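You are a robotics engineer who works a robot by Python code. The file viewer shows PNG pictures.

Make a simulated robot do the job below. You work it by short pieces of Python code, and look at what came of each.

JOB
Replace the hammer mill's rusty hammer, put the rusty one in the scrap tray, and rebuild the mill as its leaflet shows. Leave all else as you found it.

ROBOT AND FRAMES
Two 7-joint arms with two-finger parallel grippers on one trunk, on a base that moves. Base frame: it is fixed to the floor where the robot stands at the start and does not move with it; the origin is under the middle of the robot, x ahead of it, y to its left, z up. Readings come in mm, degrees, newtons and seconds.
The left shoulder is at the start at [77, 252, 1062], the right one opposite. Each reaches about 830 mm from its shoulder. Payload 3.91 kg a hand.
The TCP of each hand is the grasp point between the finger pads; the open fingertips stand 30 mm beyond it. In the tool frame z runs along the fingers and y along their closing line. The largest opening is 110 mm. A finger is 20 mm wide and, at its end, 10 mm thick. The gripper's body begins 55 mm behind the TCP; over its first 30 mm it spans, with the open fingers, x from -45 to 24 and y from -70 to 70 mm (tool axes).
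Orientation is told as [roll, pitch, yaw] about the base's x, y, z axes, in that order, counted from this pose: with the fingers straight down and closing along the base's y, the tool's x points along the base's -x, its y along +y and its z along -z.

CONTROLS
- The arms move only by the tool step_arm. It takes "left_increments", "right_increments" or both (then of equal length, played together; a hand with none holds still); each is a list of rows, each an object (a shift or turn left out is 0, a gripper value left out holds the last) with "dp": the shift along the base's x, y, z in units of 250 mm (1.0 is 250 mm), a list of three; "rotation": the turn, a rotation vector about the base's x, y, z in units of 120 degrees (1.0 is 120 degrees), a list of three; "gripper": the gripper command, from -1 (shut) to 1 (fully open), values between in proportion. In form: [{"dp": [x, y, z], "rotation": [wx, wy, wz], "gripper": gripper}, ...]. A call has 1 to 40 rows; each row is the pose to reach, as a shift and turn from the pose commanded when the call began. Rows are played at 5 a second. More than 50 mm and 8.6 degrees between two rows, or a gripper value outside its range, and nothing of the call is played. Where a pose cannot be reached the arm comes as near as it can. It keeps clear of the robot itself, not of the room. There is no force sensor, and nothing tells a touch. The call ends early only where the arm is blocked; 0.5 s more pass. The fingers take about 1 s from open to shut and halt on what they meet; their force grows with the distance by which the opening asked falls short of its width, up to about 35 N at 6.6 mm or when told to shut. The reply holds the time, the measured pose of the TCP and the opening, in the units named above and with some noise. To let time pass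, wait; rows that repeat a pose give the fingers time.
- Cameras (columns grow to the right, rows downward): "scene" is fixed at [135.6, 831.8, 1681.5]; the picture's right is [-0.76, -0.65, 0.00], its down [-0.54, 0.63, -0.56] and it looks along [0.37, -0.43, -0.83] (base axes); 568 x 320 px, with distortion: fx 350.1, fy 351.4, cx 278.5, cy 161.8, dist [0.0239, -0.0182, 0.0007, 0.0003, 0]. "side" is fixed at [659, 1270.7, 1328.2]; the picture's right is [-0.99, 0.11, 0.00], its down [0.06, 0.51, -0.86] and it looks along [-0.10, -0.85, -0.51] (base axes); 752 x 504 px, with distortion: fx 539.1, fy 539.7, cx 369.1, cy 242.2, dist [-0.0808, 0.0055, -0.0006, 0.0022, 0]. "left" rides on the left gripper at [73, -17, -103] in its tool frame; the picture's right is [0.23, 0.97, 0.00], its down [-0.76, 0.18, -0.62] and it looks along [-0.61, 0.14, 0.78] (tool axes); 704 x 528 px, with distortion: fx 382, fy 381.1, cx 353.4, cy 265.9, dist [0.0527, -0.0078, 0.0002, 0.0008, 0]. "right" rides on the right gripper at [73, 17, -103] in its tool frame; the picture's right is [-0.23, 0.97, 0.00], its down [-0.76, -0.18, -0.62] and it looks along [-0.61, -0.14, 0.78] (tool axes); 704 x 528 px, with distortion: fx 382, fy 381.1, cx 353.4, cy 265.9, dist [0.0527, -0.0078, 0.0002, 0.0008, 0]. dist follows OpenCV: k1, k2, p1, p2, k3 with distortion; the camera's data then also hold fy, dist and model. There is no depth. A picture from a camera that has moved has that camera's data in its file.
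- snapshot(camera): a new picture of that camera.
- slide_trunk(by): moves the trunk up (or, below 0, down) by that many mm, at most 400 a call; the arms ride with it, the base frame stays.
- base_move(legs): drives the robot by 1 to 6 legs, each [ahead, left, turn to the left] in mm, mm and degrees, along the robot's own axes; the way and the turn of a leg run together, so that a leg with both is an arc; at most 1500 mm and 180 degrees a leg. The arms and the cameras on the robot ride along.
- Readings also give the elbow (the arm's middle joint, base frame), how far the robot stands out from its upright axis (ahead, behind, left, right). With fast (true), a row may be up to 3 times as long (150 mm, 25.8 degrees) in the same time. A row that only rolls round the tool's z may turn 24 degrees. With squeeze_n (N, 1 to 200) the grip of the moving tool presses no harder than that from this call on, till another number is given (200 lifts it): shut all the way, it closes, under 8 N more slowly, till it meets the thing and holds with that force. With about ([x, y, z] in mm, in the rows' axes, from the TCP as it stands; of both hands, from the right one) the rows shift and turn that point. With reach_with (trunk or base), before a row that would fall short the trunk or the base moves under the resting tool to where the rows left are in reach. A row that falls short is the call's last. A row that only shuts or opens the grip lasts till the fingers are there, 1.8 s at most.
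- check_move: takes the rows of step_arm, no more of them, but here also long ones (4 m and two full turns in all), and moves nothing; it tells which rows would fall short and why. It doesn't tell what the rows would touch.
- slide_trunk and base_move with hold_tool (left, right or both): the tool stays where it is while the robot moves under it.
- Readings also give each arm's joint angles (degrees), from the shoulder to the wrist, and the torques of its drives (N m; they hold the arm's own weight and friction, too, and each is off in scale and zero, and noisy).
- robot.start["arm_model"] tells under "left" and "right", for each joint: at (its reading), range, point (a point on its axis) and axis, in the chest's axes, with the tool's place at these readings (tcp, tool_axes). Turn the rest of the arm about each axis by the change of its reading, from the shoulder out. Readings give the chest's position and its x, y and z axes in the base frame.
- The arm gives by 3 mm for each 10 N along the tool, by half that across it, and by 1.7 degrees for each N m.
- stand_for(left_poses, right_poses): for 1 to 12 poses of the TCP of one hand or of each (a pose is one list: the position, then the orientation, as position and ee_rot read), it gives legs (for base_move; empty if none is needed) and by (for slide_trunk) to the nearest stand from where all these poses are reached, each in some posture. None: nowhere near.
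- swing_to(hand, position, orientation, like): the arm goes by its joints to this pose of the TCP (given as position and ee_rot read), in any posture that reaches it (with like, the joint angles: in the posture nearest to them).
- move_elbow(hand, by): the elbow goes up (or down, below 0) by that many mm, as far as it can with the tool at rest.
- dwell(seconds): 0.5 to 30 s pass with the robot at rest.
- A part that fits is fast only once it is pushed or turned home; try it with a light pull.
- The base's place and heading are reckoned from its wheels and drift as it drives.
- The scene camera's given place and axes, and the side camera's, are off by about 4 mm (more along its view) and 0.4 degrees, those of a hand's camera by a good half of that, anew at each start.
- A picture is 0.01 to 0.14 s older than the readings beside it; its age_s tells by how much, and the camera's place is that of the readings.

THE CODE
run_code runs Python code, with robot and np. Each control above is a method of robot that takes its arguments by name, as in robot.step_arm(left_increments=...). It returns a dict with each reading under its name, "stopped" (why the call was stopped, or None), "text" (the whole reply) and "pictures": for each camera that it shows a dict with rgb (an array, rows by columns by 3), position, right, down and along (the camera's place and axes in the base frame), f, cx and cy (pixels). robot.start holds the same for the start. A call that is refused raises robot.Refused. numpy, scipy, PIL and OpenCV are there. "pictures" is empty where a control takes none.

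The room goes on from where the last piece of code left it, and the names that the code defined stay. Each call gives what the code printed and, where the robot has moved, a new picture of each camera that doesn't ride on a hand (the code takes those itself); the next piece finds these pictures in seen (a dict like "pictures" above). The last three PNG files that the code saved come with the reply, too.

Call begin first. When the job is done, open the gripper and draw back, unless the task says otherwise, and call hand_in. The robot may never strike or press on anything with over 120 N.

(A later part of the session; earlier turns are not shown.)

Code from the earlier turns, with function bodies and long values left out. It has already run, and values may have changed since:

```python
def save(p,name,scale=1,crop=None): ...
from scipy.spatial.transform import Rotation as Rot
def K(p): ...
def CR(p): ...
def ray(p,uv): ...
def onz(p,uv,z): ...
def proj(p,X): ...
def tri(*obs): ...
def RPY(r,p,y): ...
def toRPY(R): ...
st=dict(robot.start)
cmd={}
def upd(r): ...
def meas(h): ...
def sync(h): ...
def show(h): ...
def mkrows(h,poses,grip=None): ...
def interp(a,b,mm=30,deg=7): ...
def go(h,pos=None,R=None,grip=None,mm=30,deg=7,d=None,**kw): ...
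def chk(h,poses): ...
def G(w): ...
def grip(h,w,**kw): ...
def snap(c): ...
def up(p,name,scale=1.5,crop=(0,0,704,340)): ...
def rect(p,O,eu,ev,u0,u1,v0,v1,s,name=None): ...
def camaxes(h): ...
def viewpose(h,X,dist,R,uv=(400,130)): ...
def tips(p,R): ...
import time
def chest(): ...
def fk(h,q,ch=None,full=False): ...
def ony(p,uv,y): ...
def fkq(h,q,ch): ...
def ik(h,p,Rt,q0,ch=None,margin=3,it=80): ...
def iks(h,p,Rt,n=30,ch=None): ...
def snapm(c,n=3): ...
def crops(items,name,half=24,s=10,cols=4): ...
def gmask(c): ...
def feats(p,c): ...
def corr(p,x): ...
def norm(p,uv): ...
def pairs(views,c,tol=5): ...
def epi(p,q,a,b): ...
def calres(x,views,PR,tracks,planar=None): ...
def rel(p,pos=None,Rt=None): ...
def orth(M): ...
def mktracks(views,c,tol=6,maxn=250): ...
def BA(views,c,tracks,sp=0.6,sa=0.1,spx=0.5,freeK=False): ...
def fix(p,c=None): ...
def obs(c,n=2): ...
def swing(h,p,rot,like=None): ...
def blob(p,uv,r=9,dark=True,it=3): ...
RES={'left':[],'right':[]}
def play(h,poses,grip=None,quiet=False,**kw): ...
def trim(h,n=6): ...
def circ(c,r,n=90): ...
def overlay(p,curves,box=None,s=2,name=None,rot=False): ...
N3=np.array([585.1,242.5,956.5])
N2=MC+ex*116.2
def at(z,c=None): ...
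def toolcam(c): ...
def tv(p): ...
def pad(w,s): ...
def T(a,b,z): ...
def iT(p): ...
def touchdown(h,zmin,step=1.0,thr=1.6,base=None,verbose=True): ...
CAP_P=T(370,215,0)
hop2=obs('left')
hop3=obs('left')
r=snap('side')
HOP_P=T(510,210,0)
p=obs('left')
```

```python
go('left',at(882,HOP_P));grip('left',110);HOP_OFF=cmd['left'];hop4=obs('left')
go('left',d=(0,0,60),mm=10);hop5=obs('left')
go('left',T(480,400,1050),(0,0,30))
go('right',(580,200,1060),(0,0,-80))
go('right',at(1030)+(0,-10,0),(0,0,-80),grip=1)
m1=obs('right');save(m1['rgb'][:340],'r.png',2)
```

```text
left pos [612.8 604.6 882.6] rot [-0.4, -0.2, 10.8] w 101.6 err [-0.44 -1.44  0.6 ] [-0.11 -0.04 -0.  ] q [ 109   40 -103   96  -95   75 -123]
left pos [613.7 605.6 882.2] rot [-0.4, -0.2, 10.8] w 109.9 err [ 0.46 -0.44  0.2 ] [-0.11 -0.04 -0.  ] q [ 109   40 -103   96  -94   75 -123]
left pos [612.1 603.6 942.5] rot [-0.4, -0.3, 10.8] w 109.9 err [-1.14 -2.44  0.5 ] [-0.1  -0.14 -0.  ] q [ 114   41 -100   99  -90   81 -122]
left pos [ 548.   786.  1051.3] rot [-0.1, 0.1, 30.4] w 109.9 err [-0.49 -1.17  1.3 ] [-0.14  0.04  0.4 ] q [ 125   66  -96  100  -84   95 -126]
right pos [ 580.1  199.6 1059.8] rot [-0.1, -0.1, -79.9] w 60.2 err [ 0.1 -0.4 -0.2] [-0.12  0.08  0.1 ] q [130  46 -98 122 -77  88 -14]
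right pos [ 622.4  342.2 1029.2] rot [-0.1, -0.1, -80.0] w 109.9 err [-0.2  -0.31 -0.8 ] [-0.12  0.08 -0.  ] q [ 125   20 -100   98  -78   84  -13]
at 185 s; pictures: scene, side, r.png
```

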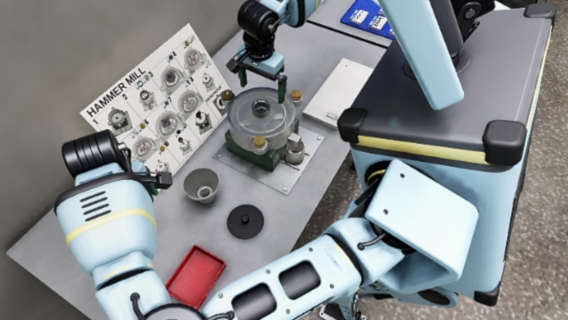

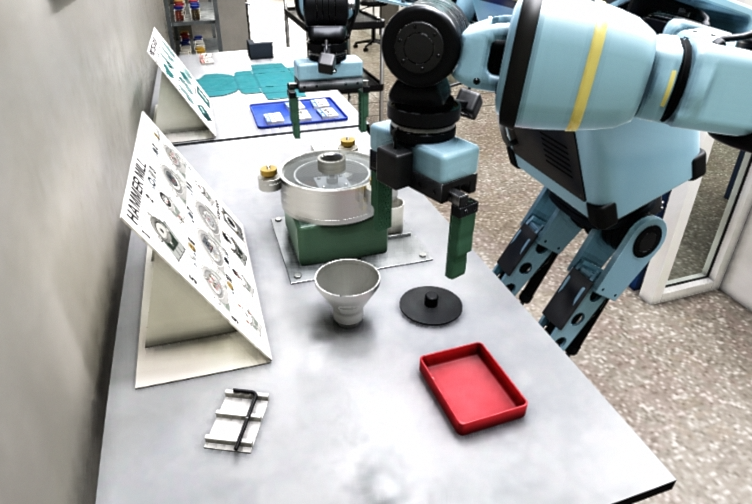

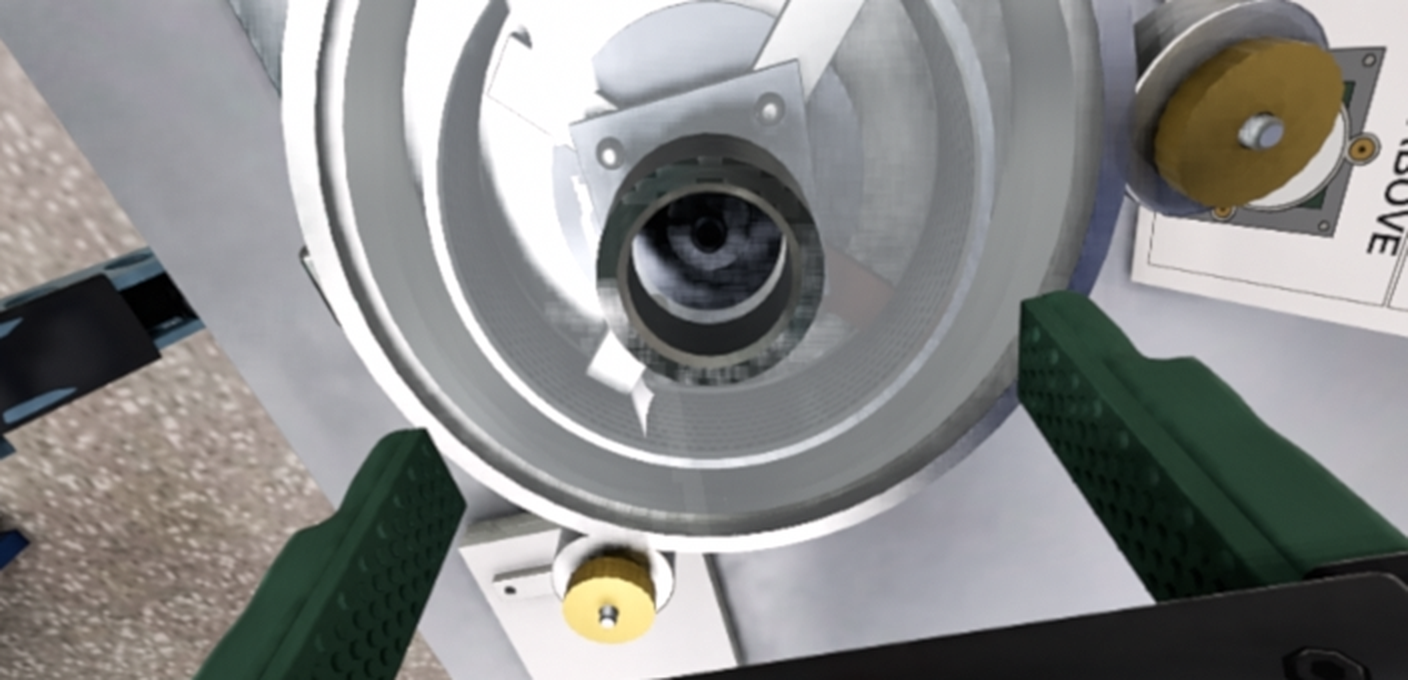

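```python
def roll(h,deg,dz=0,step=22,**kw):
    p,Rm=cmd[h];n=int(np.ceil(abs(deg)/(step if dz==0 else 8.3)))
    ax=-Rm[:,2] if dz==0 else np.array([0,0,1.])
    poses=[(p+np.array([0,0,dz*t]),Rot.from_rotvec(ax*deg*t,degrees=True).as_matrix()@Rm) for t in np.arange(1,n+1)/n]
    ok=True;k=max(1,int(170/abs(deg)*n))
    kw.setdefault('quiet',True)
    for i in range(0,n,k):
        ok=play(h,poses[i:i+k],**kw)
        if not ok: break
    return ok
t0=time.time();c0=st['clock']
trim('right',5)
go('right',at(1020,N3),(0,0,-30),grip=G(50));go('right',at(995,N3),(0,0,50))
nv=[]
for k in range(4):
    if k: roll('right',-90,quiet=False)
    nv.append(obs('right'))
print(time.time()-t0,st['clock']-c0)
crops([(fix(p),proj(fix(p),N3)) for p in nv],'c.png',20,8)
```

```text
trim [-0.02  0.52 -0.68 -0.11  0.02  0.08]
right pos [ 584.4  241.3 1019.2] rot [0.2, 0.1, -30.0] w 49.5 err [-0.7 -1.2 -0.8] [ 0.22 -0.01 -0.  ] q [125  39 -99 119 -82  84 -60]
right pos [585.4 242.4 995. ] rot [0.2, 0.0, 49.9] w 49.5 err [ 0.3 -0.1  0. ] [ 0.13  0.15 -0.1 ] q [ 120   39  -97  119  -86   85 -140]
right pos [585.7 242.6 994.8] rot [-0.1, 0.1, -40.3] w 49.5 err [ 0.6  0.1 -0.2] [-0.01  0.14 -0.3 ] q [ 122   39 -100  118  -85   83  -50]
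right pos [584.9 242.3 994.1] rot [-0.3, 0.1, -130.3] w 49.5 err [-0.2 -0.2 -0.9] [ 0.27  0.16 -0.3 ] q [ 124   39 -102  119  -84   81   40]
right pos [584.7 241.6 994.3] rot [-0.3, 0.0, 139.8] w 49.5 err [-0.4 -0.9 -0.7] [ 0.23 -0.19 -0.2 ] q [ 128   38 -106  119  -83   79  130]
19.055363416671753 11.099999999999994
at 196 s; pictures: scene, side, c.png
```

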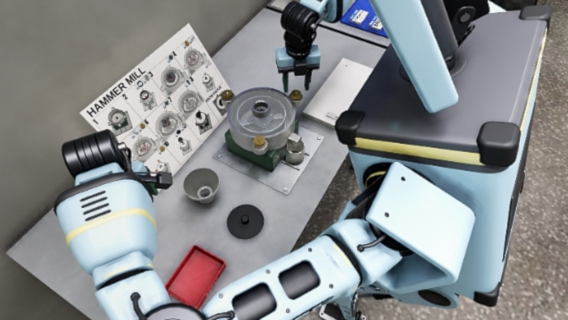

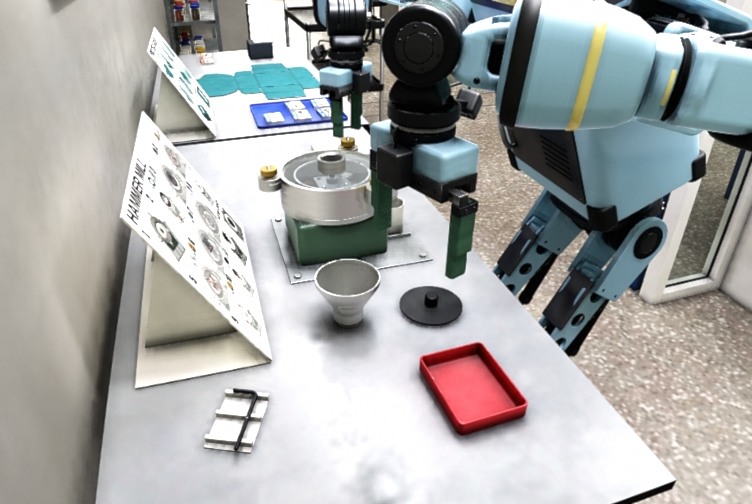

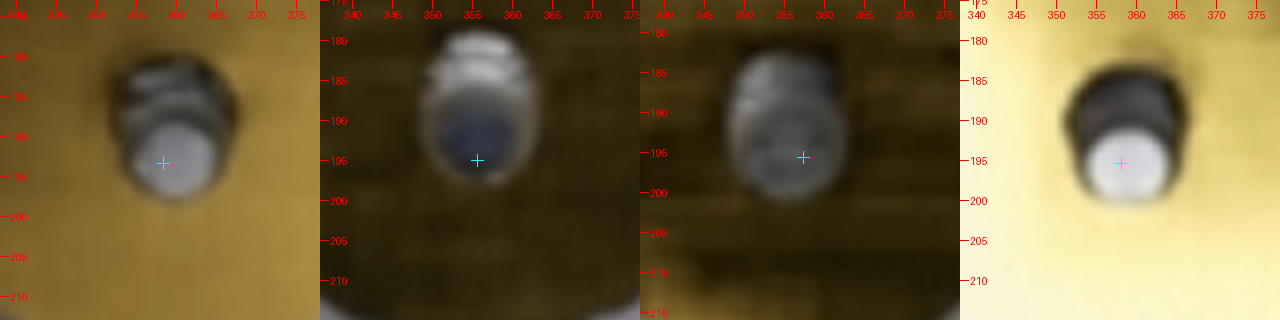

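```python
def fixc(p):
    c=p['cam'];t,Rm=p['cmd'];tc=toolcam(c);q=dict(p);q['position']=t+Rm@tc['position'];q['right'],q['down'],q['along']=(Rm@CR(tc)).T;return q
sv=[(359.7,193.0),(355.7,192.5),(355.3,196.2),(359.0,195.7)]
print(proj(toolcam('right'),[0,0,38.5]))
print(tri(*[(fix(p),uv) for p,uv in zip(nv,sv)]));X,e=tri(*[(fixc(p),uv) for p,uv in zip(nv,sv)]);print(X,e)
C3=X.copy()
go('right',at(995,C3),(0,0,-245))
go('right',at(976,C3),mm=6)
p=obs('right');overlay(fixc(p),[circ(at(953,C3),15),circ(at(943,C3),15),circ(at(943,C3),21),C3],(270,130,450,290),6,'c.png');
```

```text
[357.99 194.02]
(array([584.5, 242.9, 956. ]), [0.3, 0.3, 0.3, 0.3])
[584.  242.7 956.8] [0.2, 0.2, 0.3, 0.3]
right pos [583.9 242.5 994.9] rot [0.0, 0.2, 114.6] w 49.5 err [-0.1 -0.2 -0.1] [-0.18 -0.08 -0.4 ] q [ 128   38 -107  119  -82   78  155]
right pos [585.1 244.8 976.4] rot [0.0, 0.1, 114.7] w 49.5 err [1.1 2.1 0.4] [-0.09 -0.04 -0.3 ] q [ 126   37 -108  119  -85   77  156]
at 199 s; pictures: scene, side, c.png
```

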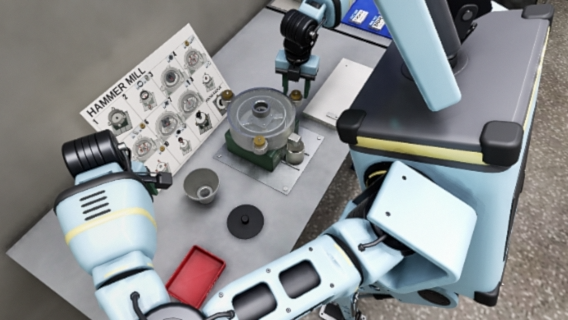

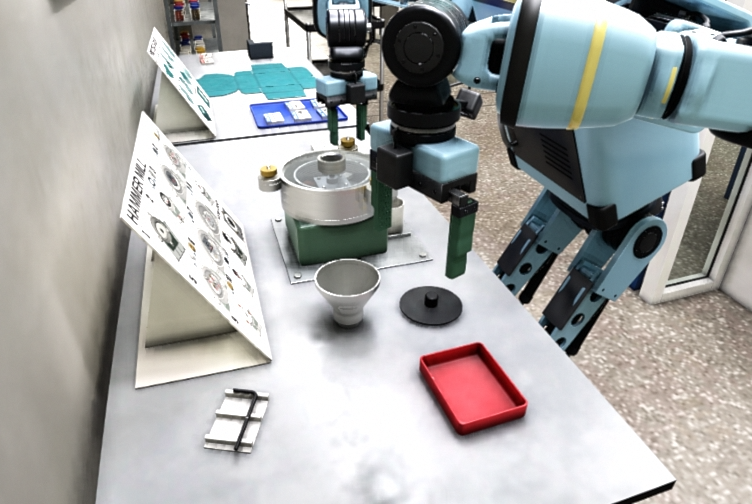

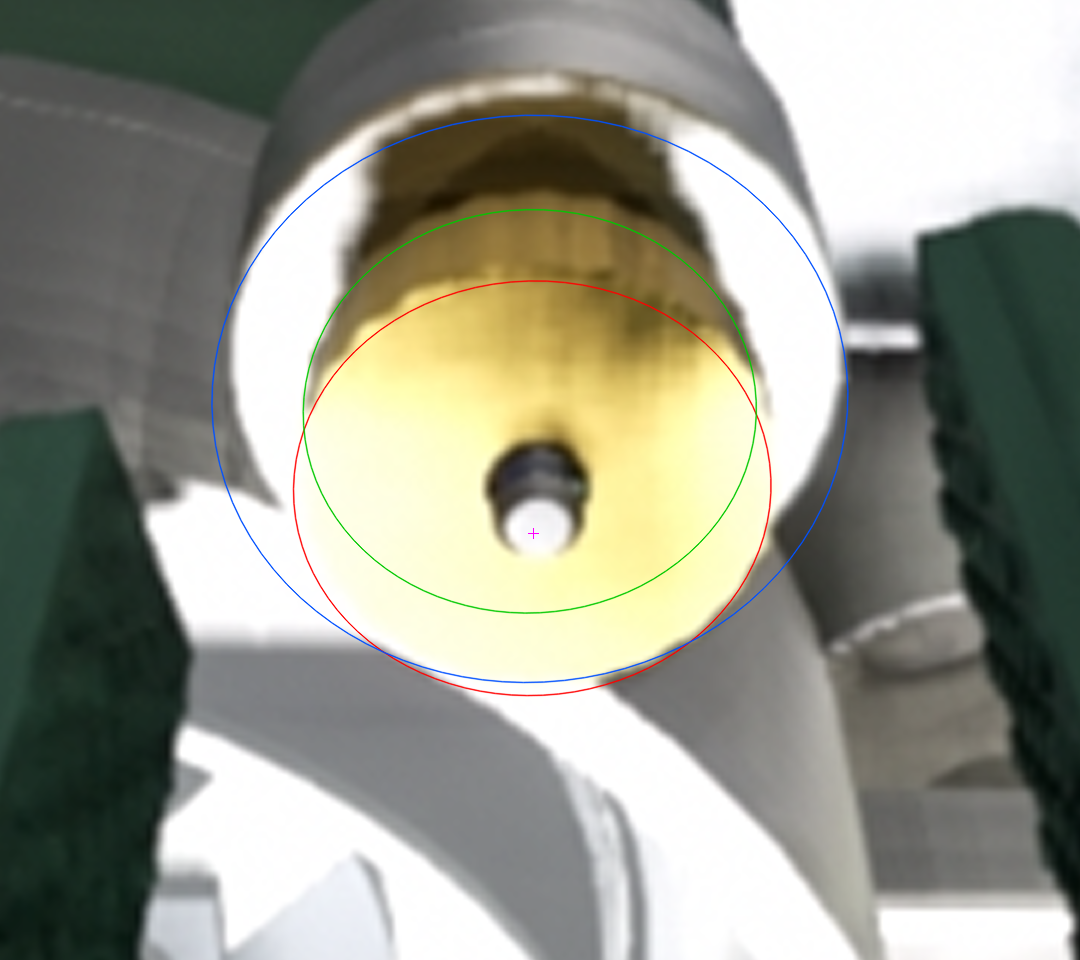

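```python
def tq(h): return st[h+'_joint torques'][6]
go('right',at(974,C3),mm=6)
print('t7 free',tq('right'))
grip('right',0,squeeze_n=200);g0=obs('right');print(tq('right'))
for k in range(6):
    roll('right',4);print(k,tq('right'),RES['right'][-1],st['right_width'])
roll('right',276,quiet=False);print(tq('right'))
g1=obs('right')
save(np.hstack([overlay(tv(p),[[0,0,17.5]],(270,130,450,290),4) for p in (g0,g1)]),'c.png')
```

```text
right pos [584.1 243.3 972.5] rot [0.0, 0.1, 114.7] w 49.5 err [ 0.1  0.6 -1.5] [-0.09 -0.04 -0.3 ] q [ 126   37 -108  119  -85   76  156]
t7 free 0.07
right pos [583.8 243.2 972.5] rot [0.0, 0.1, 114.7] w 28.5 err [-0.2  0.5 -1.5] [-0.09 -0.04 -0.3 ] q [ 126   37 -108  119  -85   76  156]
0.03
0 -0.27 [-0.2   0.5  -1.5  -0.22 -0.01 -0.4 ] 28.5
1 -0.23 [-0.2   0.5  -1.5  -0.17 -0.11 -0.5 ] 28.5
2 -0.13 [-0.2   0.5  -1.5  -0.22 -0.04 -0.5 ] 28.5
3 -0.15 [-0.3   0.5  -1.5  -0.22 -0.05 -0.6 ] 28.5
4 -0.17 [-0.3   0.5  -1.5  -0.21 -0.07 -0.3 ] 28.5
5 -0.06 [-0.3   0.4  -1.5  -0.27 -0.16 -0.5 ] 28.5
right pos [584.3 242.6 973.4] rot [0.2, -0.2, -51.2] w 28.3 err [ 0.3 -0.1 -0.6] [-0.03 -0.28 -0.05] q [ 122   38 -104  119  -87   79  -38]
right pos [584.4 242.9 973.7] rot [0.1, -0.1, 54.9] w 28.3 err [ 0.4  0.2 -0.3] [ 0.14  0.02 -0.1 ] q [ 122   38 -103  119  -87   80 -144]
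-0.02
at 209 s; pictures: scene, side, c.png
```

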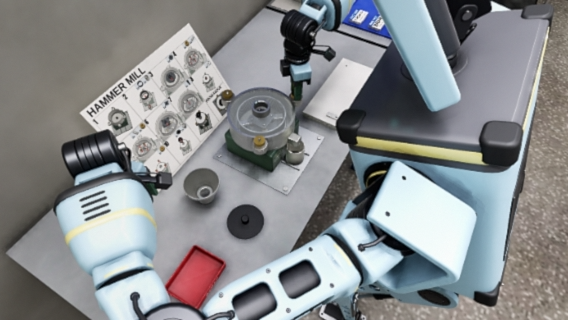

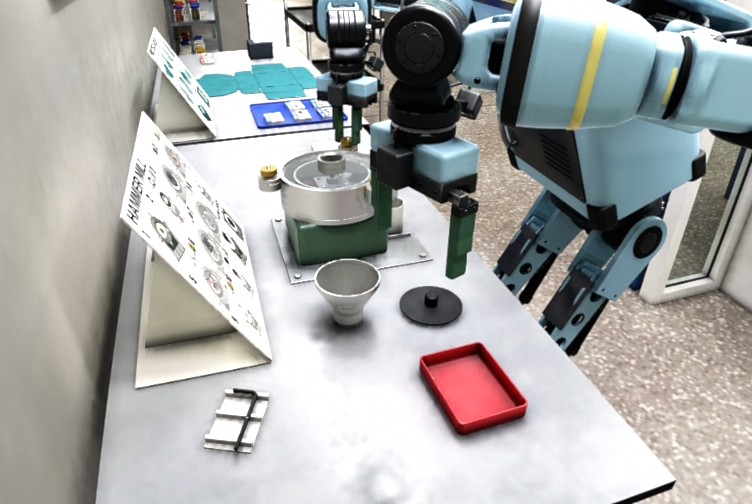

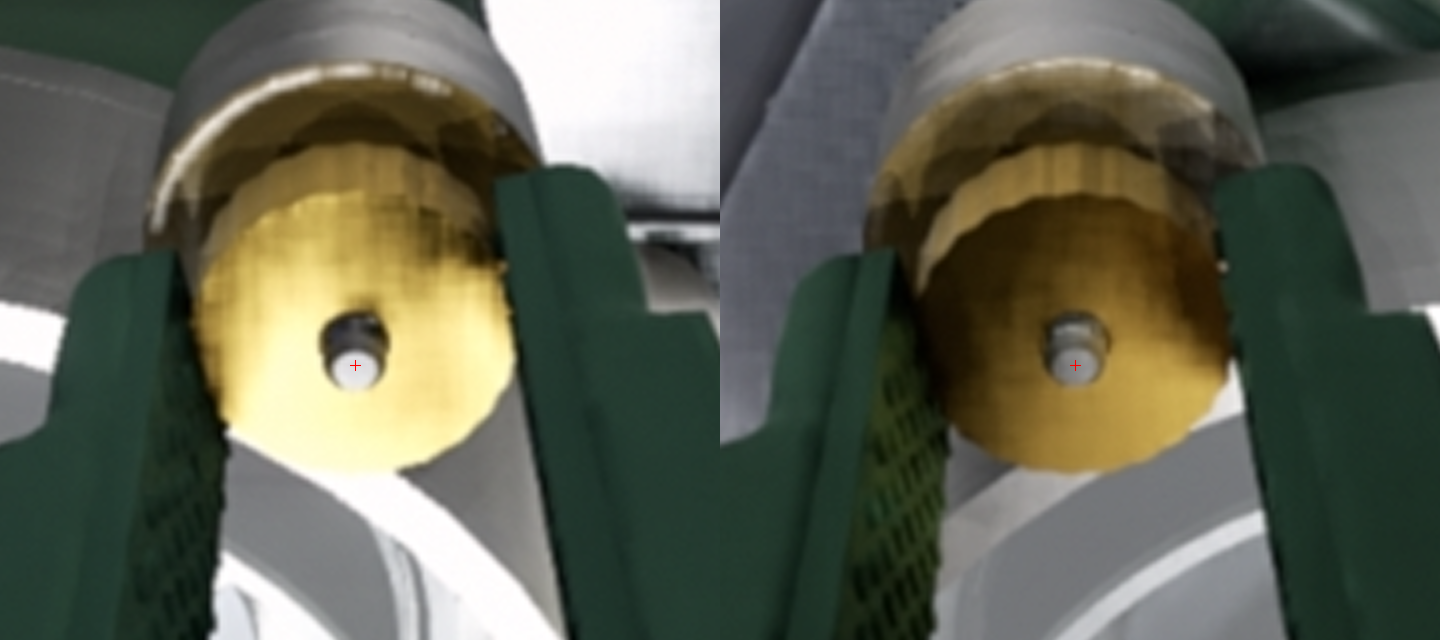

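```python
def pulltest(h,dz=4):
    z0=meas(h)[0][2];n0=len(RES[h]);go(h,d=(0,0,dz),quiet=True,mm=2);z1=meas(h)[0][2];del RES[h][n0:]
    return z1-z0
def unscrew(h,nmax,first=False,stroke=300,pitch=1.0):
    ims=[]
    for k in range(nmax):
        if not(first and k==0):
            grip(h,42,quiet=True);go(h,d=(0,0,pitch*stroke/360),quiet=True)
            if not roll(h,-stroke): return None,ims
        grip(h,0,quiet=True,squeeze_n=200);w=st[h+'_width']
        if not roll(h,stroke): return None,ims
        t7=tq(h);d=pulltest(h);p=obs(h,1);ims.append(p)
        print(k,'w',w,st[h+'_width'],'t7',t7,'z',round(cmd[h][0][2],1),'pull',round(d,1))
        if d>2.6: return True,ims
        go(h,d=(0,0,-4),quiet=True)
    return False,ims
def sheet(ims,name='c.png',box=(280,130,440,290),s=2.5,cols=4,marks=()):
    a=[overlay(tv(p),list(marks),box,s) for p in ims];cols=min(cols,len(a))
    while len(a)%cols: a.append(a[0]*0)
    save(np.vstack([np.hstack(a[i:i+cols]) for i in range(0,len(a),cols)]),name)
print('pull',pulltest('right'));p=obs('right');go('right',d=(0,0,-4))
fr,ims=unscrew('right',3);sheet([p]+ims)
```

```text
pull 0.0
right pos [584.4 242.9 973.7] rot [0.0, -0.1, 54.8] w 28.3 err [ 0.4  0.2 -0.3] [ 0.08 -0.06 -0.2 ] q [ 121   38 -102  119  -87   80 -144]
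0 w 28.4 28.4 t7 -0.09 z 978.8 pull 0.0
1 w 28.1 28.1 t7 -0.2 z 979.7 pull 0.0
2 w 28.2 28.3 t7 -0.06 z 980.5 pull 0.0
at 244 s; pictures: scene, side, c.png
```

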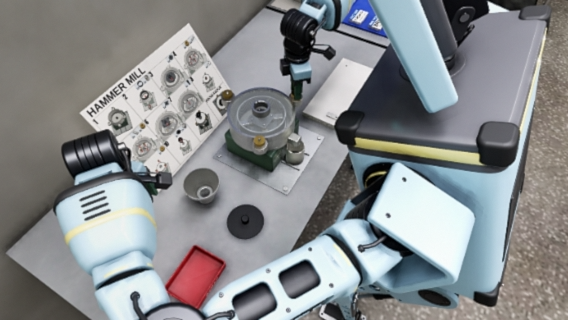

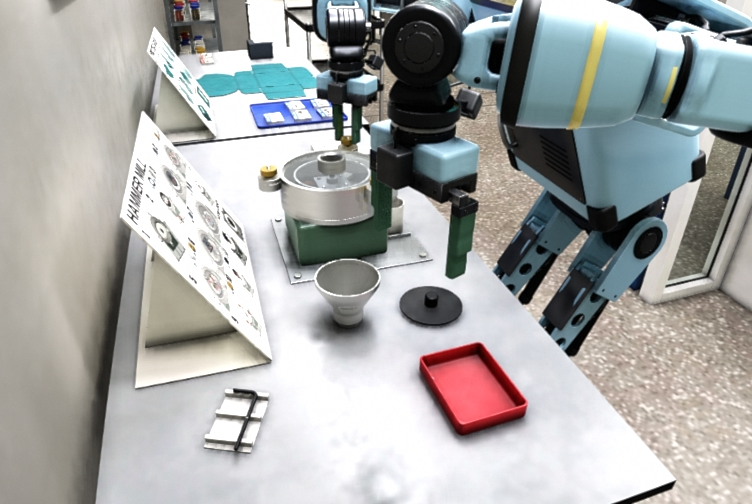

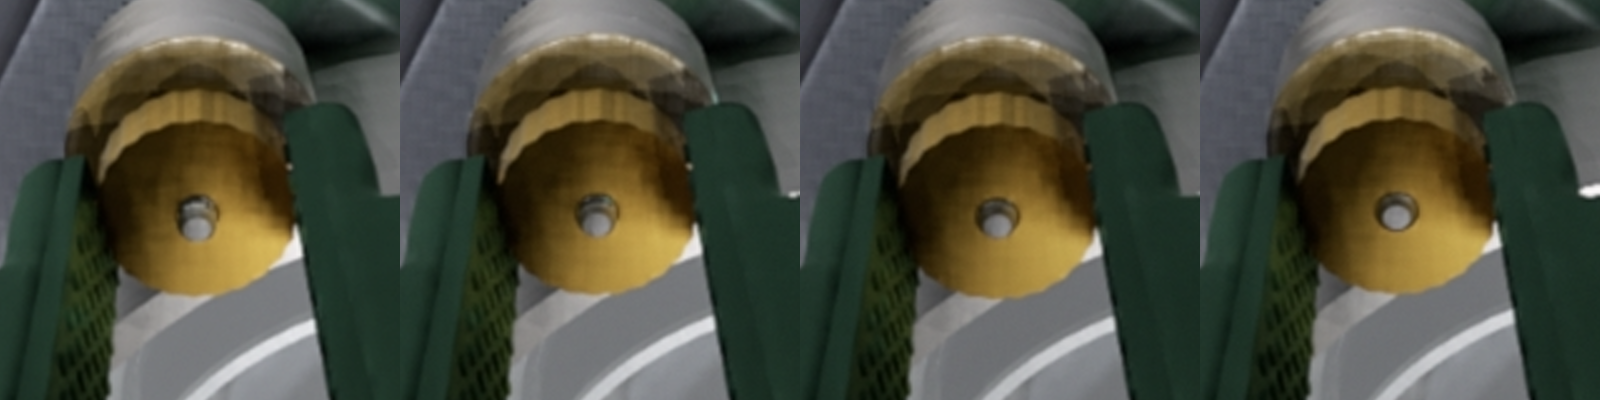

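```python
t0=time.time()
fr,ims=unscrew('right',8);sheet(ims);print(fr,time.time()-t0)
```

```text
0 w 28.3 28.1 t7 -0.03 z 981.3 pull 2.2
1 w 28.2 28.5 t7 -0.04 z 982.2 pull 3.6
True 31.20028305053711
at 265 s; pictures: scene, side, c.png
```

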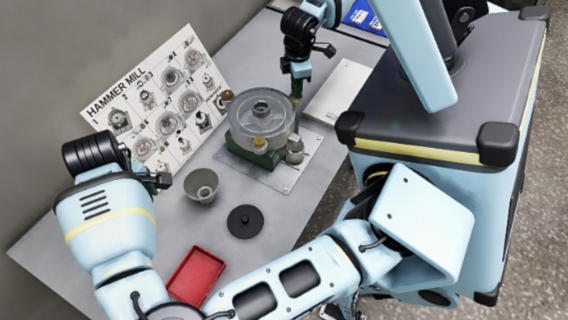

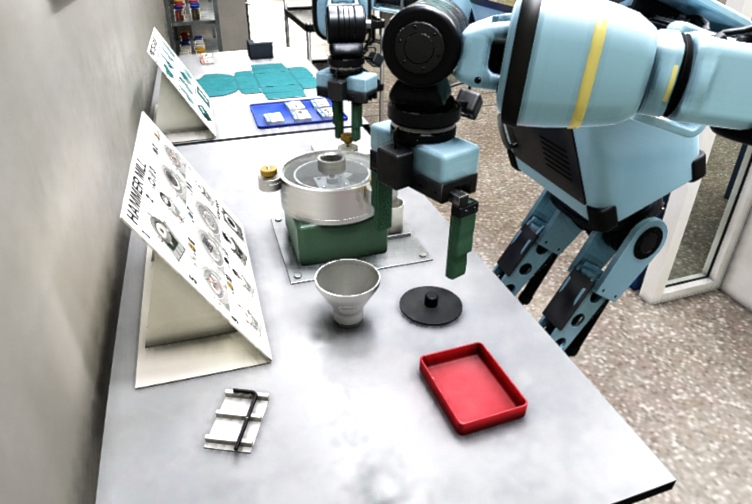

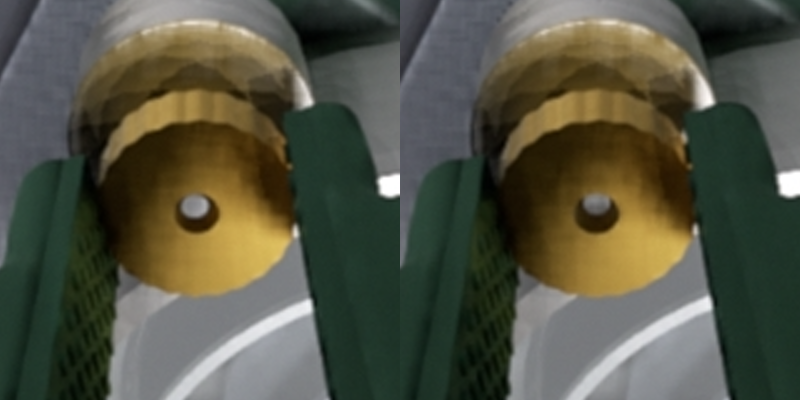

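```python
NUT={}
def store(h,key,P,zc,w=46,yaw=None,zfly=1010):
    go(h,at(zfly,cmd[h][0]),mm=15,quiet=True)
    go(h,at(zfly,P),None if yaw is None else (0,0,yaw),quiet=True);go(h,at(zc+25,P),quiet=True);go(h,at(zc+5,P),mm=10,quiet=True)
    hit=touchdown(h,zc-5,1.0)
    zz=meas(h)[0][2];go(h,d=(0,0,1.5),quiet=True);held=obs(h);grip(h,w)
    NUT[key]=dict(pose=cmd[h],held=held,open=obs(h));go(h,d=(0,0,30),mm=10,quiet=True);NUT[key]['above']=obs(h)
go('right',d=(0,0,16),mm=4);n3held=obs('right')
store('right','n3',T(392,-400,0),838.6)
sheet([n3held,NUT['n3']['held'],NUT['n3']['open'],NUT['n3']['above']])
```

```text
right pos [584.1 243.6 998. ] rot [0.1, 0.1, 54.7] w 28.5 err [ 0.1   0.9  -0.17] [-0.02  0.14 -0.3 ] q [ 124   39 -100  119  -84   83 -144]
!! None ['clock: 269.5', 'right hand out of reach, approached as far as the arm can: row 7 (row 7: joint 7 at its end (1 is at the shoulder); short by 4.0 mm and 0.0 degrees)', "right joints allow a turn about the tool's z of: [340.0, 0.0]"] err [-6.75 60.36 -3.3 ] [ 0.03  0.22 -0.3 ]
right pos [603.8, 45.1, 1006.7] rot [0.2, 0.1, 54.7] w 28.5 q [116.5, 73.0, -89.4, 124.0, -86.8, 92.8, -172.6] stopped None t 269.5
!! None ['clock: 270.2', 'right hand out of reach, approached as far as the arm can: row 1 (row 1: joint 7 at its end (1 is at the shoulder); short by 17.0 mm and 0.0 degrees)', "right joints allow a turn about the tool's z of: [340.0, 0.0]"] err [ -6.85  57.56 135.9 ] [-0.51 -0.37  0.  ]
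right pos [603.7, 42.3, 999.5] rot [-0.4, 0.3, 54.7] w 28.5 q [103.1, 72.9, -75.2, 124.6, -89.9, 96.2, -172.4] stopped None t 270.2
!! None ['clock: 270.9', 'right hand out of reach, approached as far as the arm can: row 2 (row 2: joint 7 at its end (1 is at the shoulder); short by 10.0 mm and 0.0 degrees)', "right joints allow a turn about the tool's z of: [340.0, 0.0]"] err [ -6.05  54.86 146.4 ] [ 0.08 -0.06 -0.5 ]
right pos [604.5, 39.6, 990.0] rot [-0.4, 0.2, 54.2] w 28.5 q [110.0, 73.7, -84.6, 124.6, -89.8, 92.7, -172.4] stopped None t 270.9
touch True [(989.0, 0.9), (988.0, 1.0), (987.0, 1.2), (986.0, 2.2)]
right pos [604.4  41.3 988.5] rot [-0.4, 0.4, 54.0] w 46.3 err [-0.1  1.7  1. ] [-0.16  0.12 -0.2 ] q [ 110   74  -85  124  -90   93 -172]
at 276 s; pictures: scene, side, c.png
```

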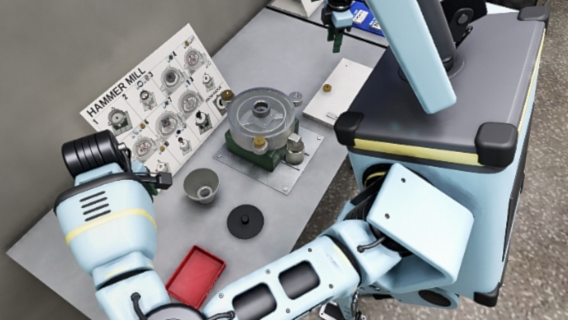

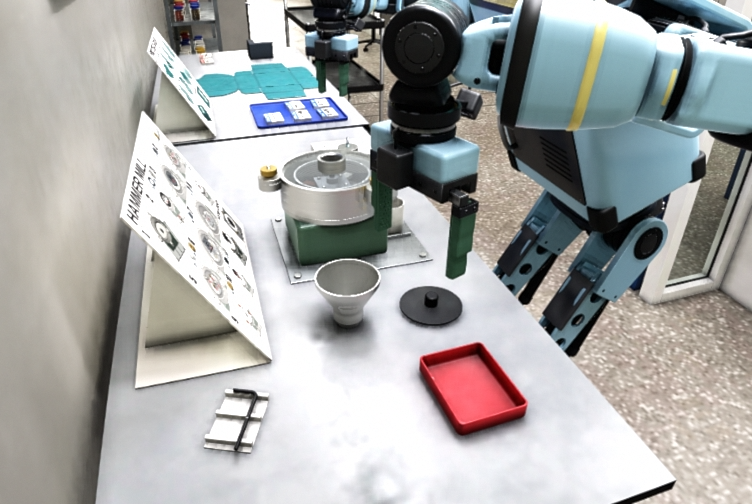

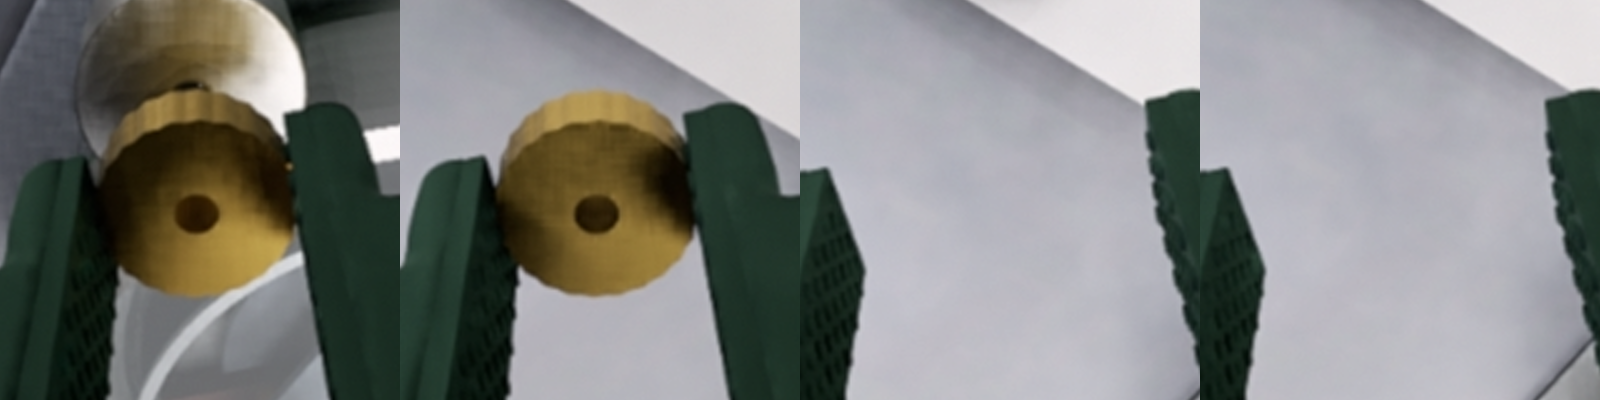

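```python
class Short(Exception): pass
def play(h,poses,grip=None,quiet=False,**kw):
    for i in range(0,len(poses),40):
        ch=poses[i:i+40]
        g=grip[i:i+40] if hasattr(grip,'__len__') else grip
        r=upd(robot.step_arm(**{h+'_increments':mkrows(h,ch,g)},**kw))
        cmd[h]=(np.array(ch[-1][0],float),ch[-1][1])
        p,R=meas(h);dv=p-cmd[h][0];da=Rot.from_matrix(R@cmd[h][1].T).as_rotvec(degrees=True)
        if r['stopped'] or np.linalg.norm(dv)>9 or np.linalg.norm(da)>6 or 'out of reach' in r['text']:
            print('!!',r['stopped'],[l for l in r['text'].split('\n') if not l.startswith(('left_','right_','chest','trunk','robot','stands'))],'err',dv,da);show(h); sync(h);RES[h].clear(); raise Short()
        RES[h].append(np.r_[dv,da])
    if not quiet: print(h,'pos',p,'rot',st[h+'_ee_rot'],'w',st[h+'_width'],'err',dv,da,'q',np.round(st[h+'_joint angles']).astype(int))
    return True
def level(h,tol=0.0):
    # commanded orientation made exactly upright, keeping yaw
    return RPY(0,0,toRPY(cmd[h][1])[2])
go('right',(590,50,1000),(0,0,-30));go('right',(590,50,960),(0,0,-40));go('right',(590,50,930));go('right',(590,50,900))
trim('right',4)
p=obs('right');save(p['rgb'][:340],'r.png',2)
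```

```text
right pos [ 588.6   52.1 1001.1] rot [0.2, 0.0, -30.3] w 46.3 err [-1.4  2.1  1.1] [ 0.17 -0.1  -0.3 ] q [112  73 -84 128 -88  93 -85]
right pos [588.9  50.7 960.8] rot [-0.2, 0.1, -40.3] w 46.3 err [-1.1  0.7  0.8] [-0.09  0.21 -0.3 ] q [107  74 -86 127 -93  89 -75]
right pos [589.7  51.1 930.4] rot [-0.1, 0.1, -40.2] w 46.3 err [-0.3  1.1  0.4] [-0.01  0.14 -0.2 ] q [103  73 -88 126 -97  85 -75]
right pos [589.2  50.9 901.3] rot [-0.1, 0.1, -40.2] w 46.3 err [-0.8  0.9  1.3] [-0.01  0.14 -0.2 ] q [ 101   72  -92  125 -101   81  -75]
trim [-0.9   1.2   0.9   0.02  0.1  -0.25]
at 282 s; pictures: scene, side, r.png
```

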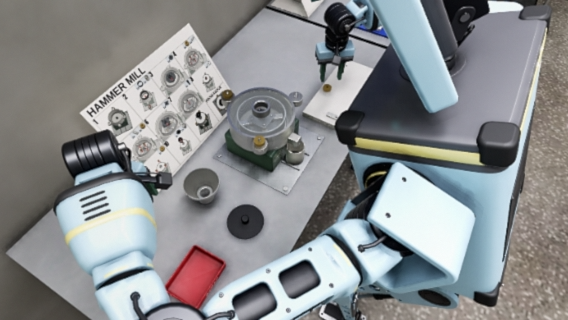

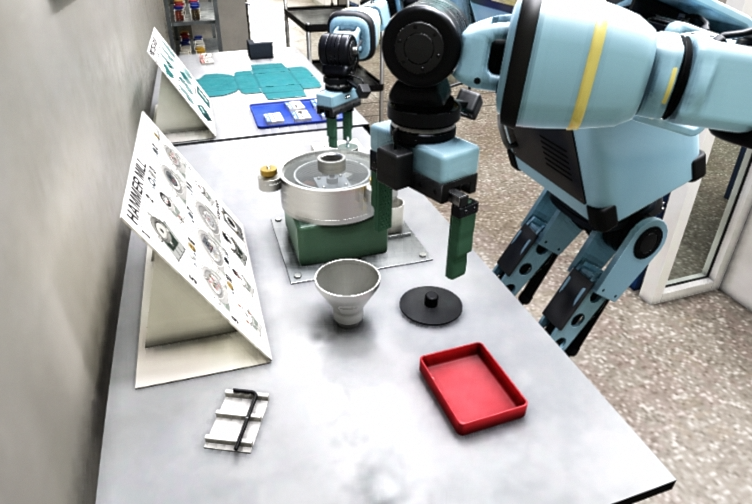

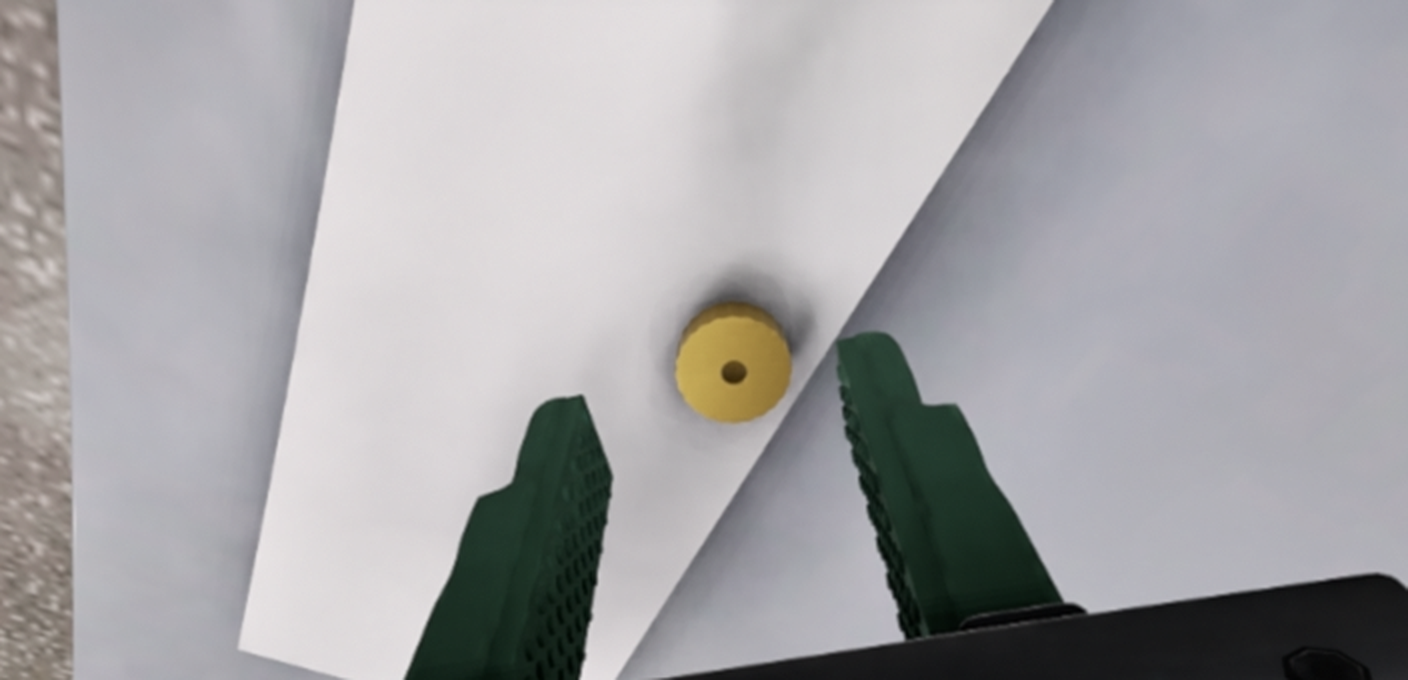

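```python
NUT['n3']=dict(pos=onz(fix(p),(367,186),816.6));print(NUT['n3'],iT(NUT['n3']['pos']))
def yaw0(h):
    s=1 if h=='left' else -1
    return toRPY(cmd[h][1])[2]-s*st[h+'_joint angles'][6]
def views4(h,P,z,start=140,n=4,stepdeg=90):
    y0=yaw0(h);cur=toRPY(cmd[h][1])[2];roll(h,y0+start-cur);go(h,at(z,P),level(h),mm=15,quiet=True);out=[]
    for k in range(n):
        if k: roll(h,-stepdeg,quiet=False)
        out.append(obs(h))
    return out
go('right',(590,50,1020),(0,0,-80));go('right',at(1020,N2),(0,0,-70),grip=G(50))
nv=views4('right',N2,995)
crops([(fix(p),proj(fix(p),N2)) for p in nv],'c.png',20,8)
```

```text
{'pos': array([605.57,  38.82, 816.6 ])} [ 397.15 -345.94  816.6 ]
right pos [ 589.1   50.9 1019. ] rot [0.1, 0.0, -79.8] w 46.3 err [-0.9  0.9 -1. ] [ 0.02 -0.1   0.2 ] q [111  73 -80 127 -86  96 -35]
right pos [ 735.1  375.4 1019.8] rot [-0.2, 0.0, -69.9] w 50.0 err [-1.5   0.38 -0.2 ] [-0.07  0.19  0.1 ] q [115   9 -85  64 -91  95 -44]
right pos [736.  376.  994.1] rot [0.1, 0.0, -64.1] w 50.0 err [-0.6   0.98 -0.9 ] [ 0.04 -0.09 -0.  ] q [112   9 -86  64 -92  93 -50]
right pos [736.4 374.8 995.3] rot [0.1, -0.1, -154.2] w 50.0 err [-0.2  -0.22  0.3 ] [-0.13  0.05 -0.1 ] q [112   9 -85  64 -94  94  40]
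right pos [736.7 375.1 995.4] rot [0.1, -0.1, 116.3] w 50.0 err [0.1  0.08 0.4 ] [0.05 0.13 0.4 ] q [110   9 -83  64 -95  95 129]
at 295 s; pictures: scene, side, c.png
```

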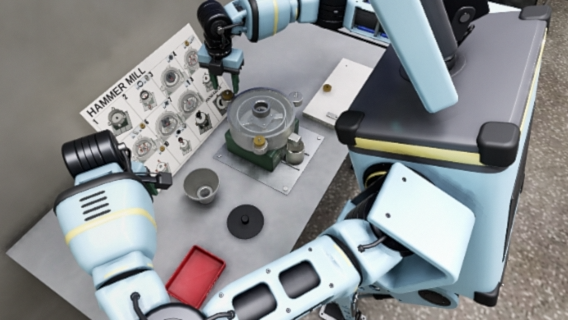

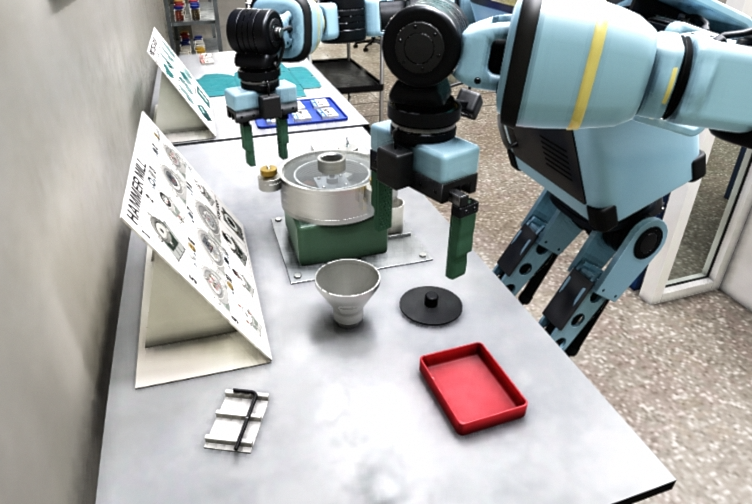

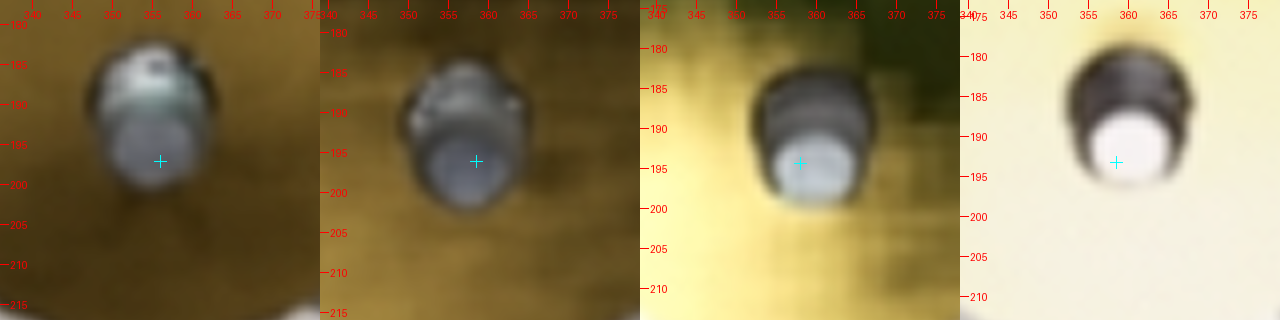

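```python
sv=[(355.0,195.7),(357.4,197.2),(359.6,195.1),(360.2,191.6)]
print(tri(*[(fix(p),uv) for p,uv in zip(nv,sv)]));X,e=tri(*[(fixc(p),uv) for p,uv in zip(nv,sv)]);print(X,e)
C2=X.copy()
def unscrew(h,nmax,first=False,stroke=300,pitch=1.0,test_from=3):
    ims=[]
    for k in range(nmax):
        if not(first and k==0):
            grip(h,42,quiet=True);go(h,d=(0,0,pitch*stroke/360),quiet=True)
            roll(h,-stroke)
        grip(h,0,quiet=True,squeeze_n=200);w=st[h+'_width']
        assert 26<w<31
        roll(h,stroke)
        t7=tq(h);d=pulltest(h) if k>=test_from else -9;p=obs(h,1);ims.append(p)
        print(k,'w',w,st[h+'_width'],'t7',t7,'z',round(cmd[h][0][2],1),'pull',round(d,1),st[h+'_joint angles'][6])
        if d>1.8: return True,ims
        if k>=test_from: go(h,d=(0,0,-4),quiet=True)
    return False,ims
roll('right',-22);go('right',at(995,C2));go('right',at(974,C2),mm=6)
fr,ims=unscrew('right',7,True);sheet(ims);print(fr)
```

```text
(array([736.2, 374.3, 956.2]), [0.2, 0.1, 0.1, 0.1])
[736.6 373.9 957.3] [0.6, 0.0, 0.5, 0.7]
right pos [735.6 373.5 996.3] rot [-0.2, -0.1, 94.4] w 50.0 err [-1.  -0.4  1.3] [ 0.11 -0.19  0.5 ] q [110   9 -83  65 -96  95 152]
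right pos [737.  373.8 973.9] rot [-0.2, -0.1, 94.4] w 50.0 err [ 0.4 -0.1 -0.1] [ 0.11 -0.19  0.5 ] q [108  10 -83  65 -97  93 151]
0 w 28.6 28.6 t7 -0.06 z 974.0 pull -9 -148.4
1 w 28.7 28.7 t7 -0.03 z 974.8 pull -9 -148.5
2 w 28.8 28.8 t7 -0.1 z 975.7 pull -9 -148.2
3 w 28.7 28.7 t7 -0.02 z 980.5 pull 0.0 -148.0
4 w 28.5 28.4 t7 -0.07 z 981.3 pull 2.7 -148.8
True
at 345 s; pictures: scene, side, c.png
```

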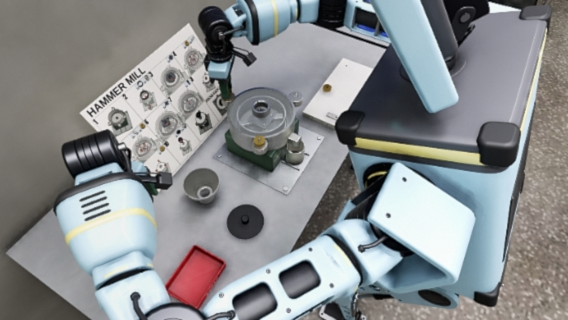

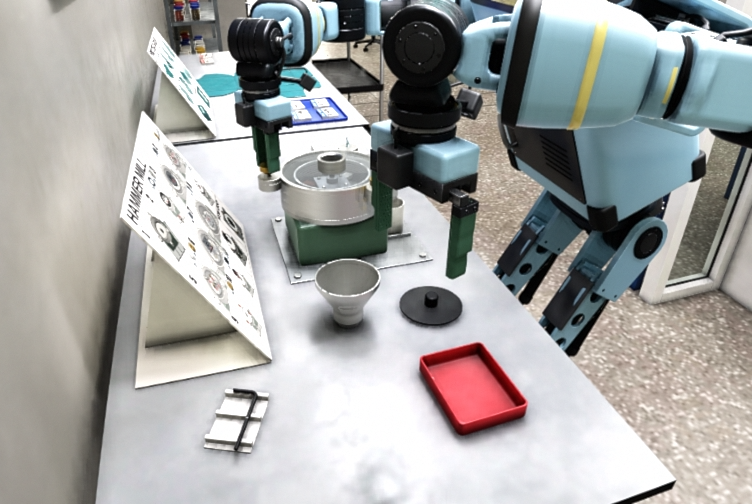

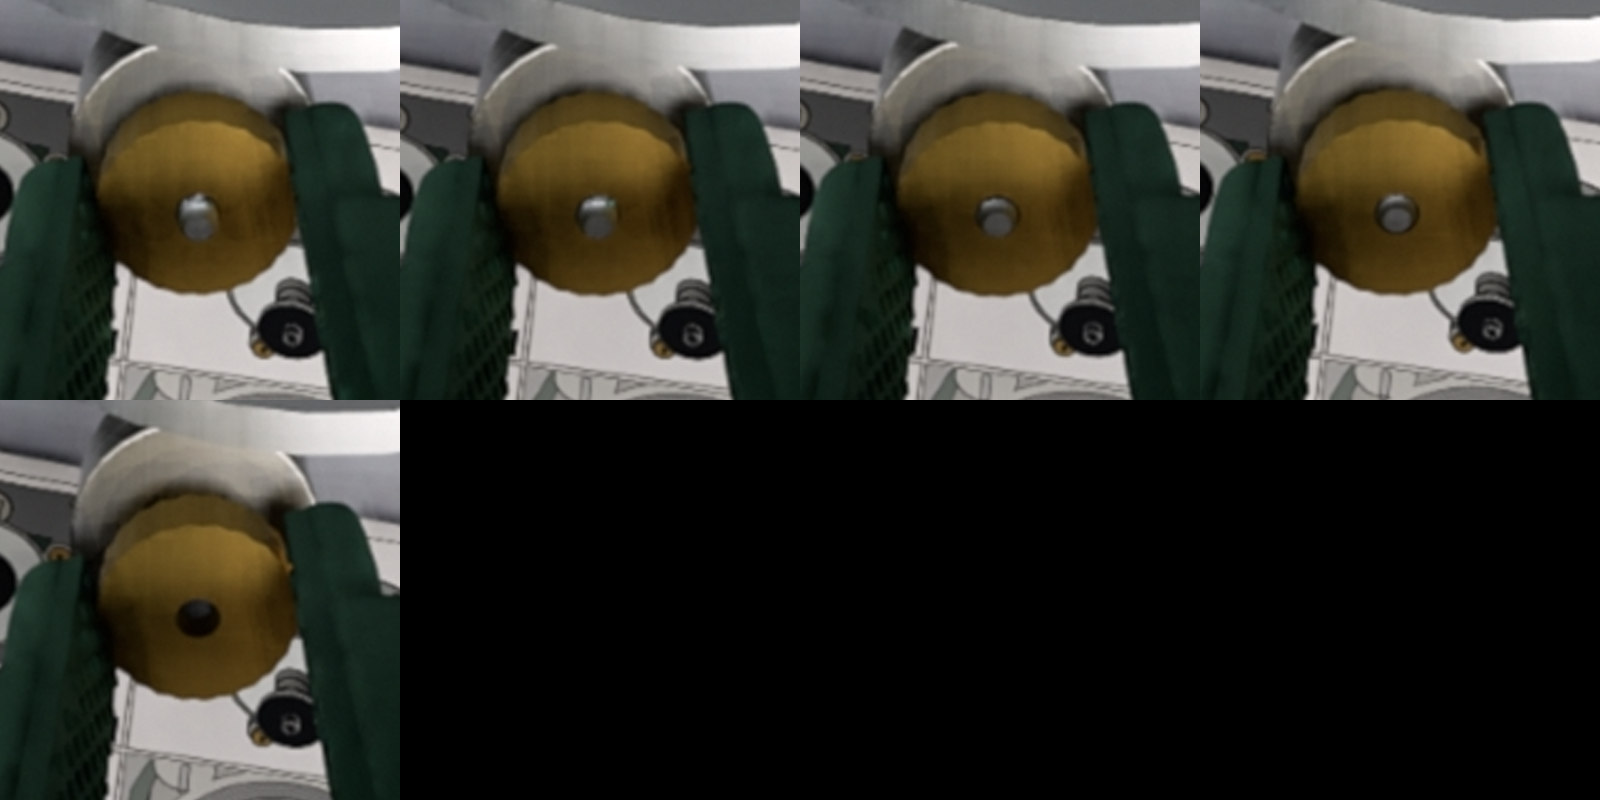

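```python
def store(h,key,P,zc,w=46,yaw=-79.3,zfly=1020):
    go(h,at(zfly,cmd[h][0]),mm=15,quiet=True)
    go(h,None,(0,0,yaw),deg=8,quiet=True)
    go(h,at(zfly,P),quiet=True);go(h,at(zc+25,P),quiet=True);go(h,at(zc+5,P),mm=10,quiet=True)
    hit=touchdown(h,zc-5,1.0)
    zz=meas(h)[0][2];assert hit and abs(zz-zc)<4,zz
    go(h,d=(0,0,1.5),quiet=True);held=obs(h);grip(h,w)
    NUT[key]=dict(pose=cmd[h],held=held,open=obs(h));go(h,d=(0,0,30),mm=10,quiet=True);NUT[key]['above']=obs(h)
go('right',d=(0,0,16),mm=4);n2held=obs('right')
store('right','n2',T(395,-410,0),838.6)
sheet([n2held,NUT['n2']['held'],NUT['n2']['open'],NUT['n2']['above']])
```

```text
right pos [735.7 373.7 996.9] rot [-0.2, 0.1, 34.3] w 28.4 err [-0.9  -0.2  -0.43] [-0.22 -0.03  0.4 ] q [ 113    9  -87   64  -91   93 -148]
touch False [(842.6, -0.2), (841.6, -0.5), (840.6, -1.7), (839.6, -0.6), (838.6, -1.0), (837.6, -0.2), (836.6, 0.2), (835.6, 1.2), (834.6, -0.9), (833.6, -0.2)]
Traceback (most recent call last):
  File "code46", line 11, in <module>
    store('right','n2',T(395,-410,0),838.6)
    ~~~~~^^^^^^^^^^^^^^^^^^^^^^^^^^^^^^^^^^
  File "code46", line 7, in store
    zz=meas(h)[0][2];assert hit and abs(zz-zc)<4,zz
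                            ^^^^^^^^^^^^^^^^^^^^
AssertionError: 833.7
at 361 s; pictures: scene, side
```

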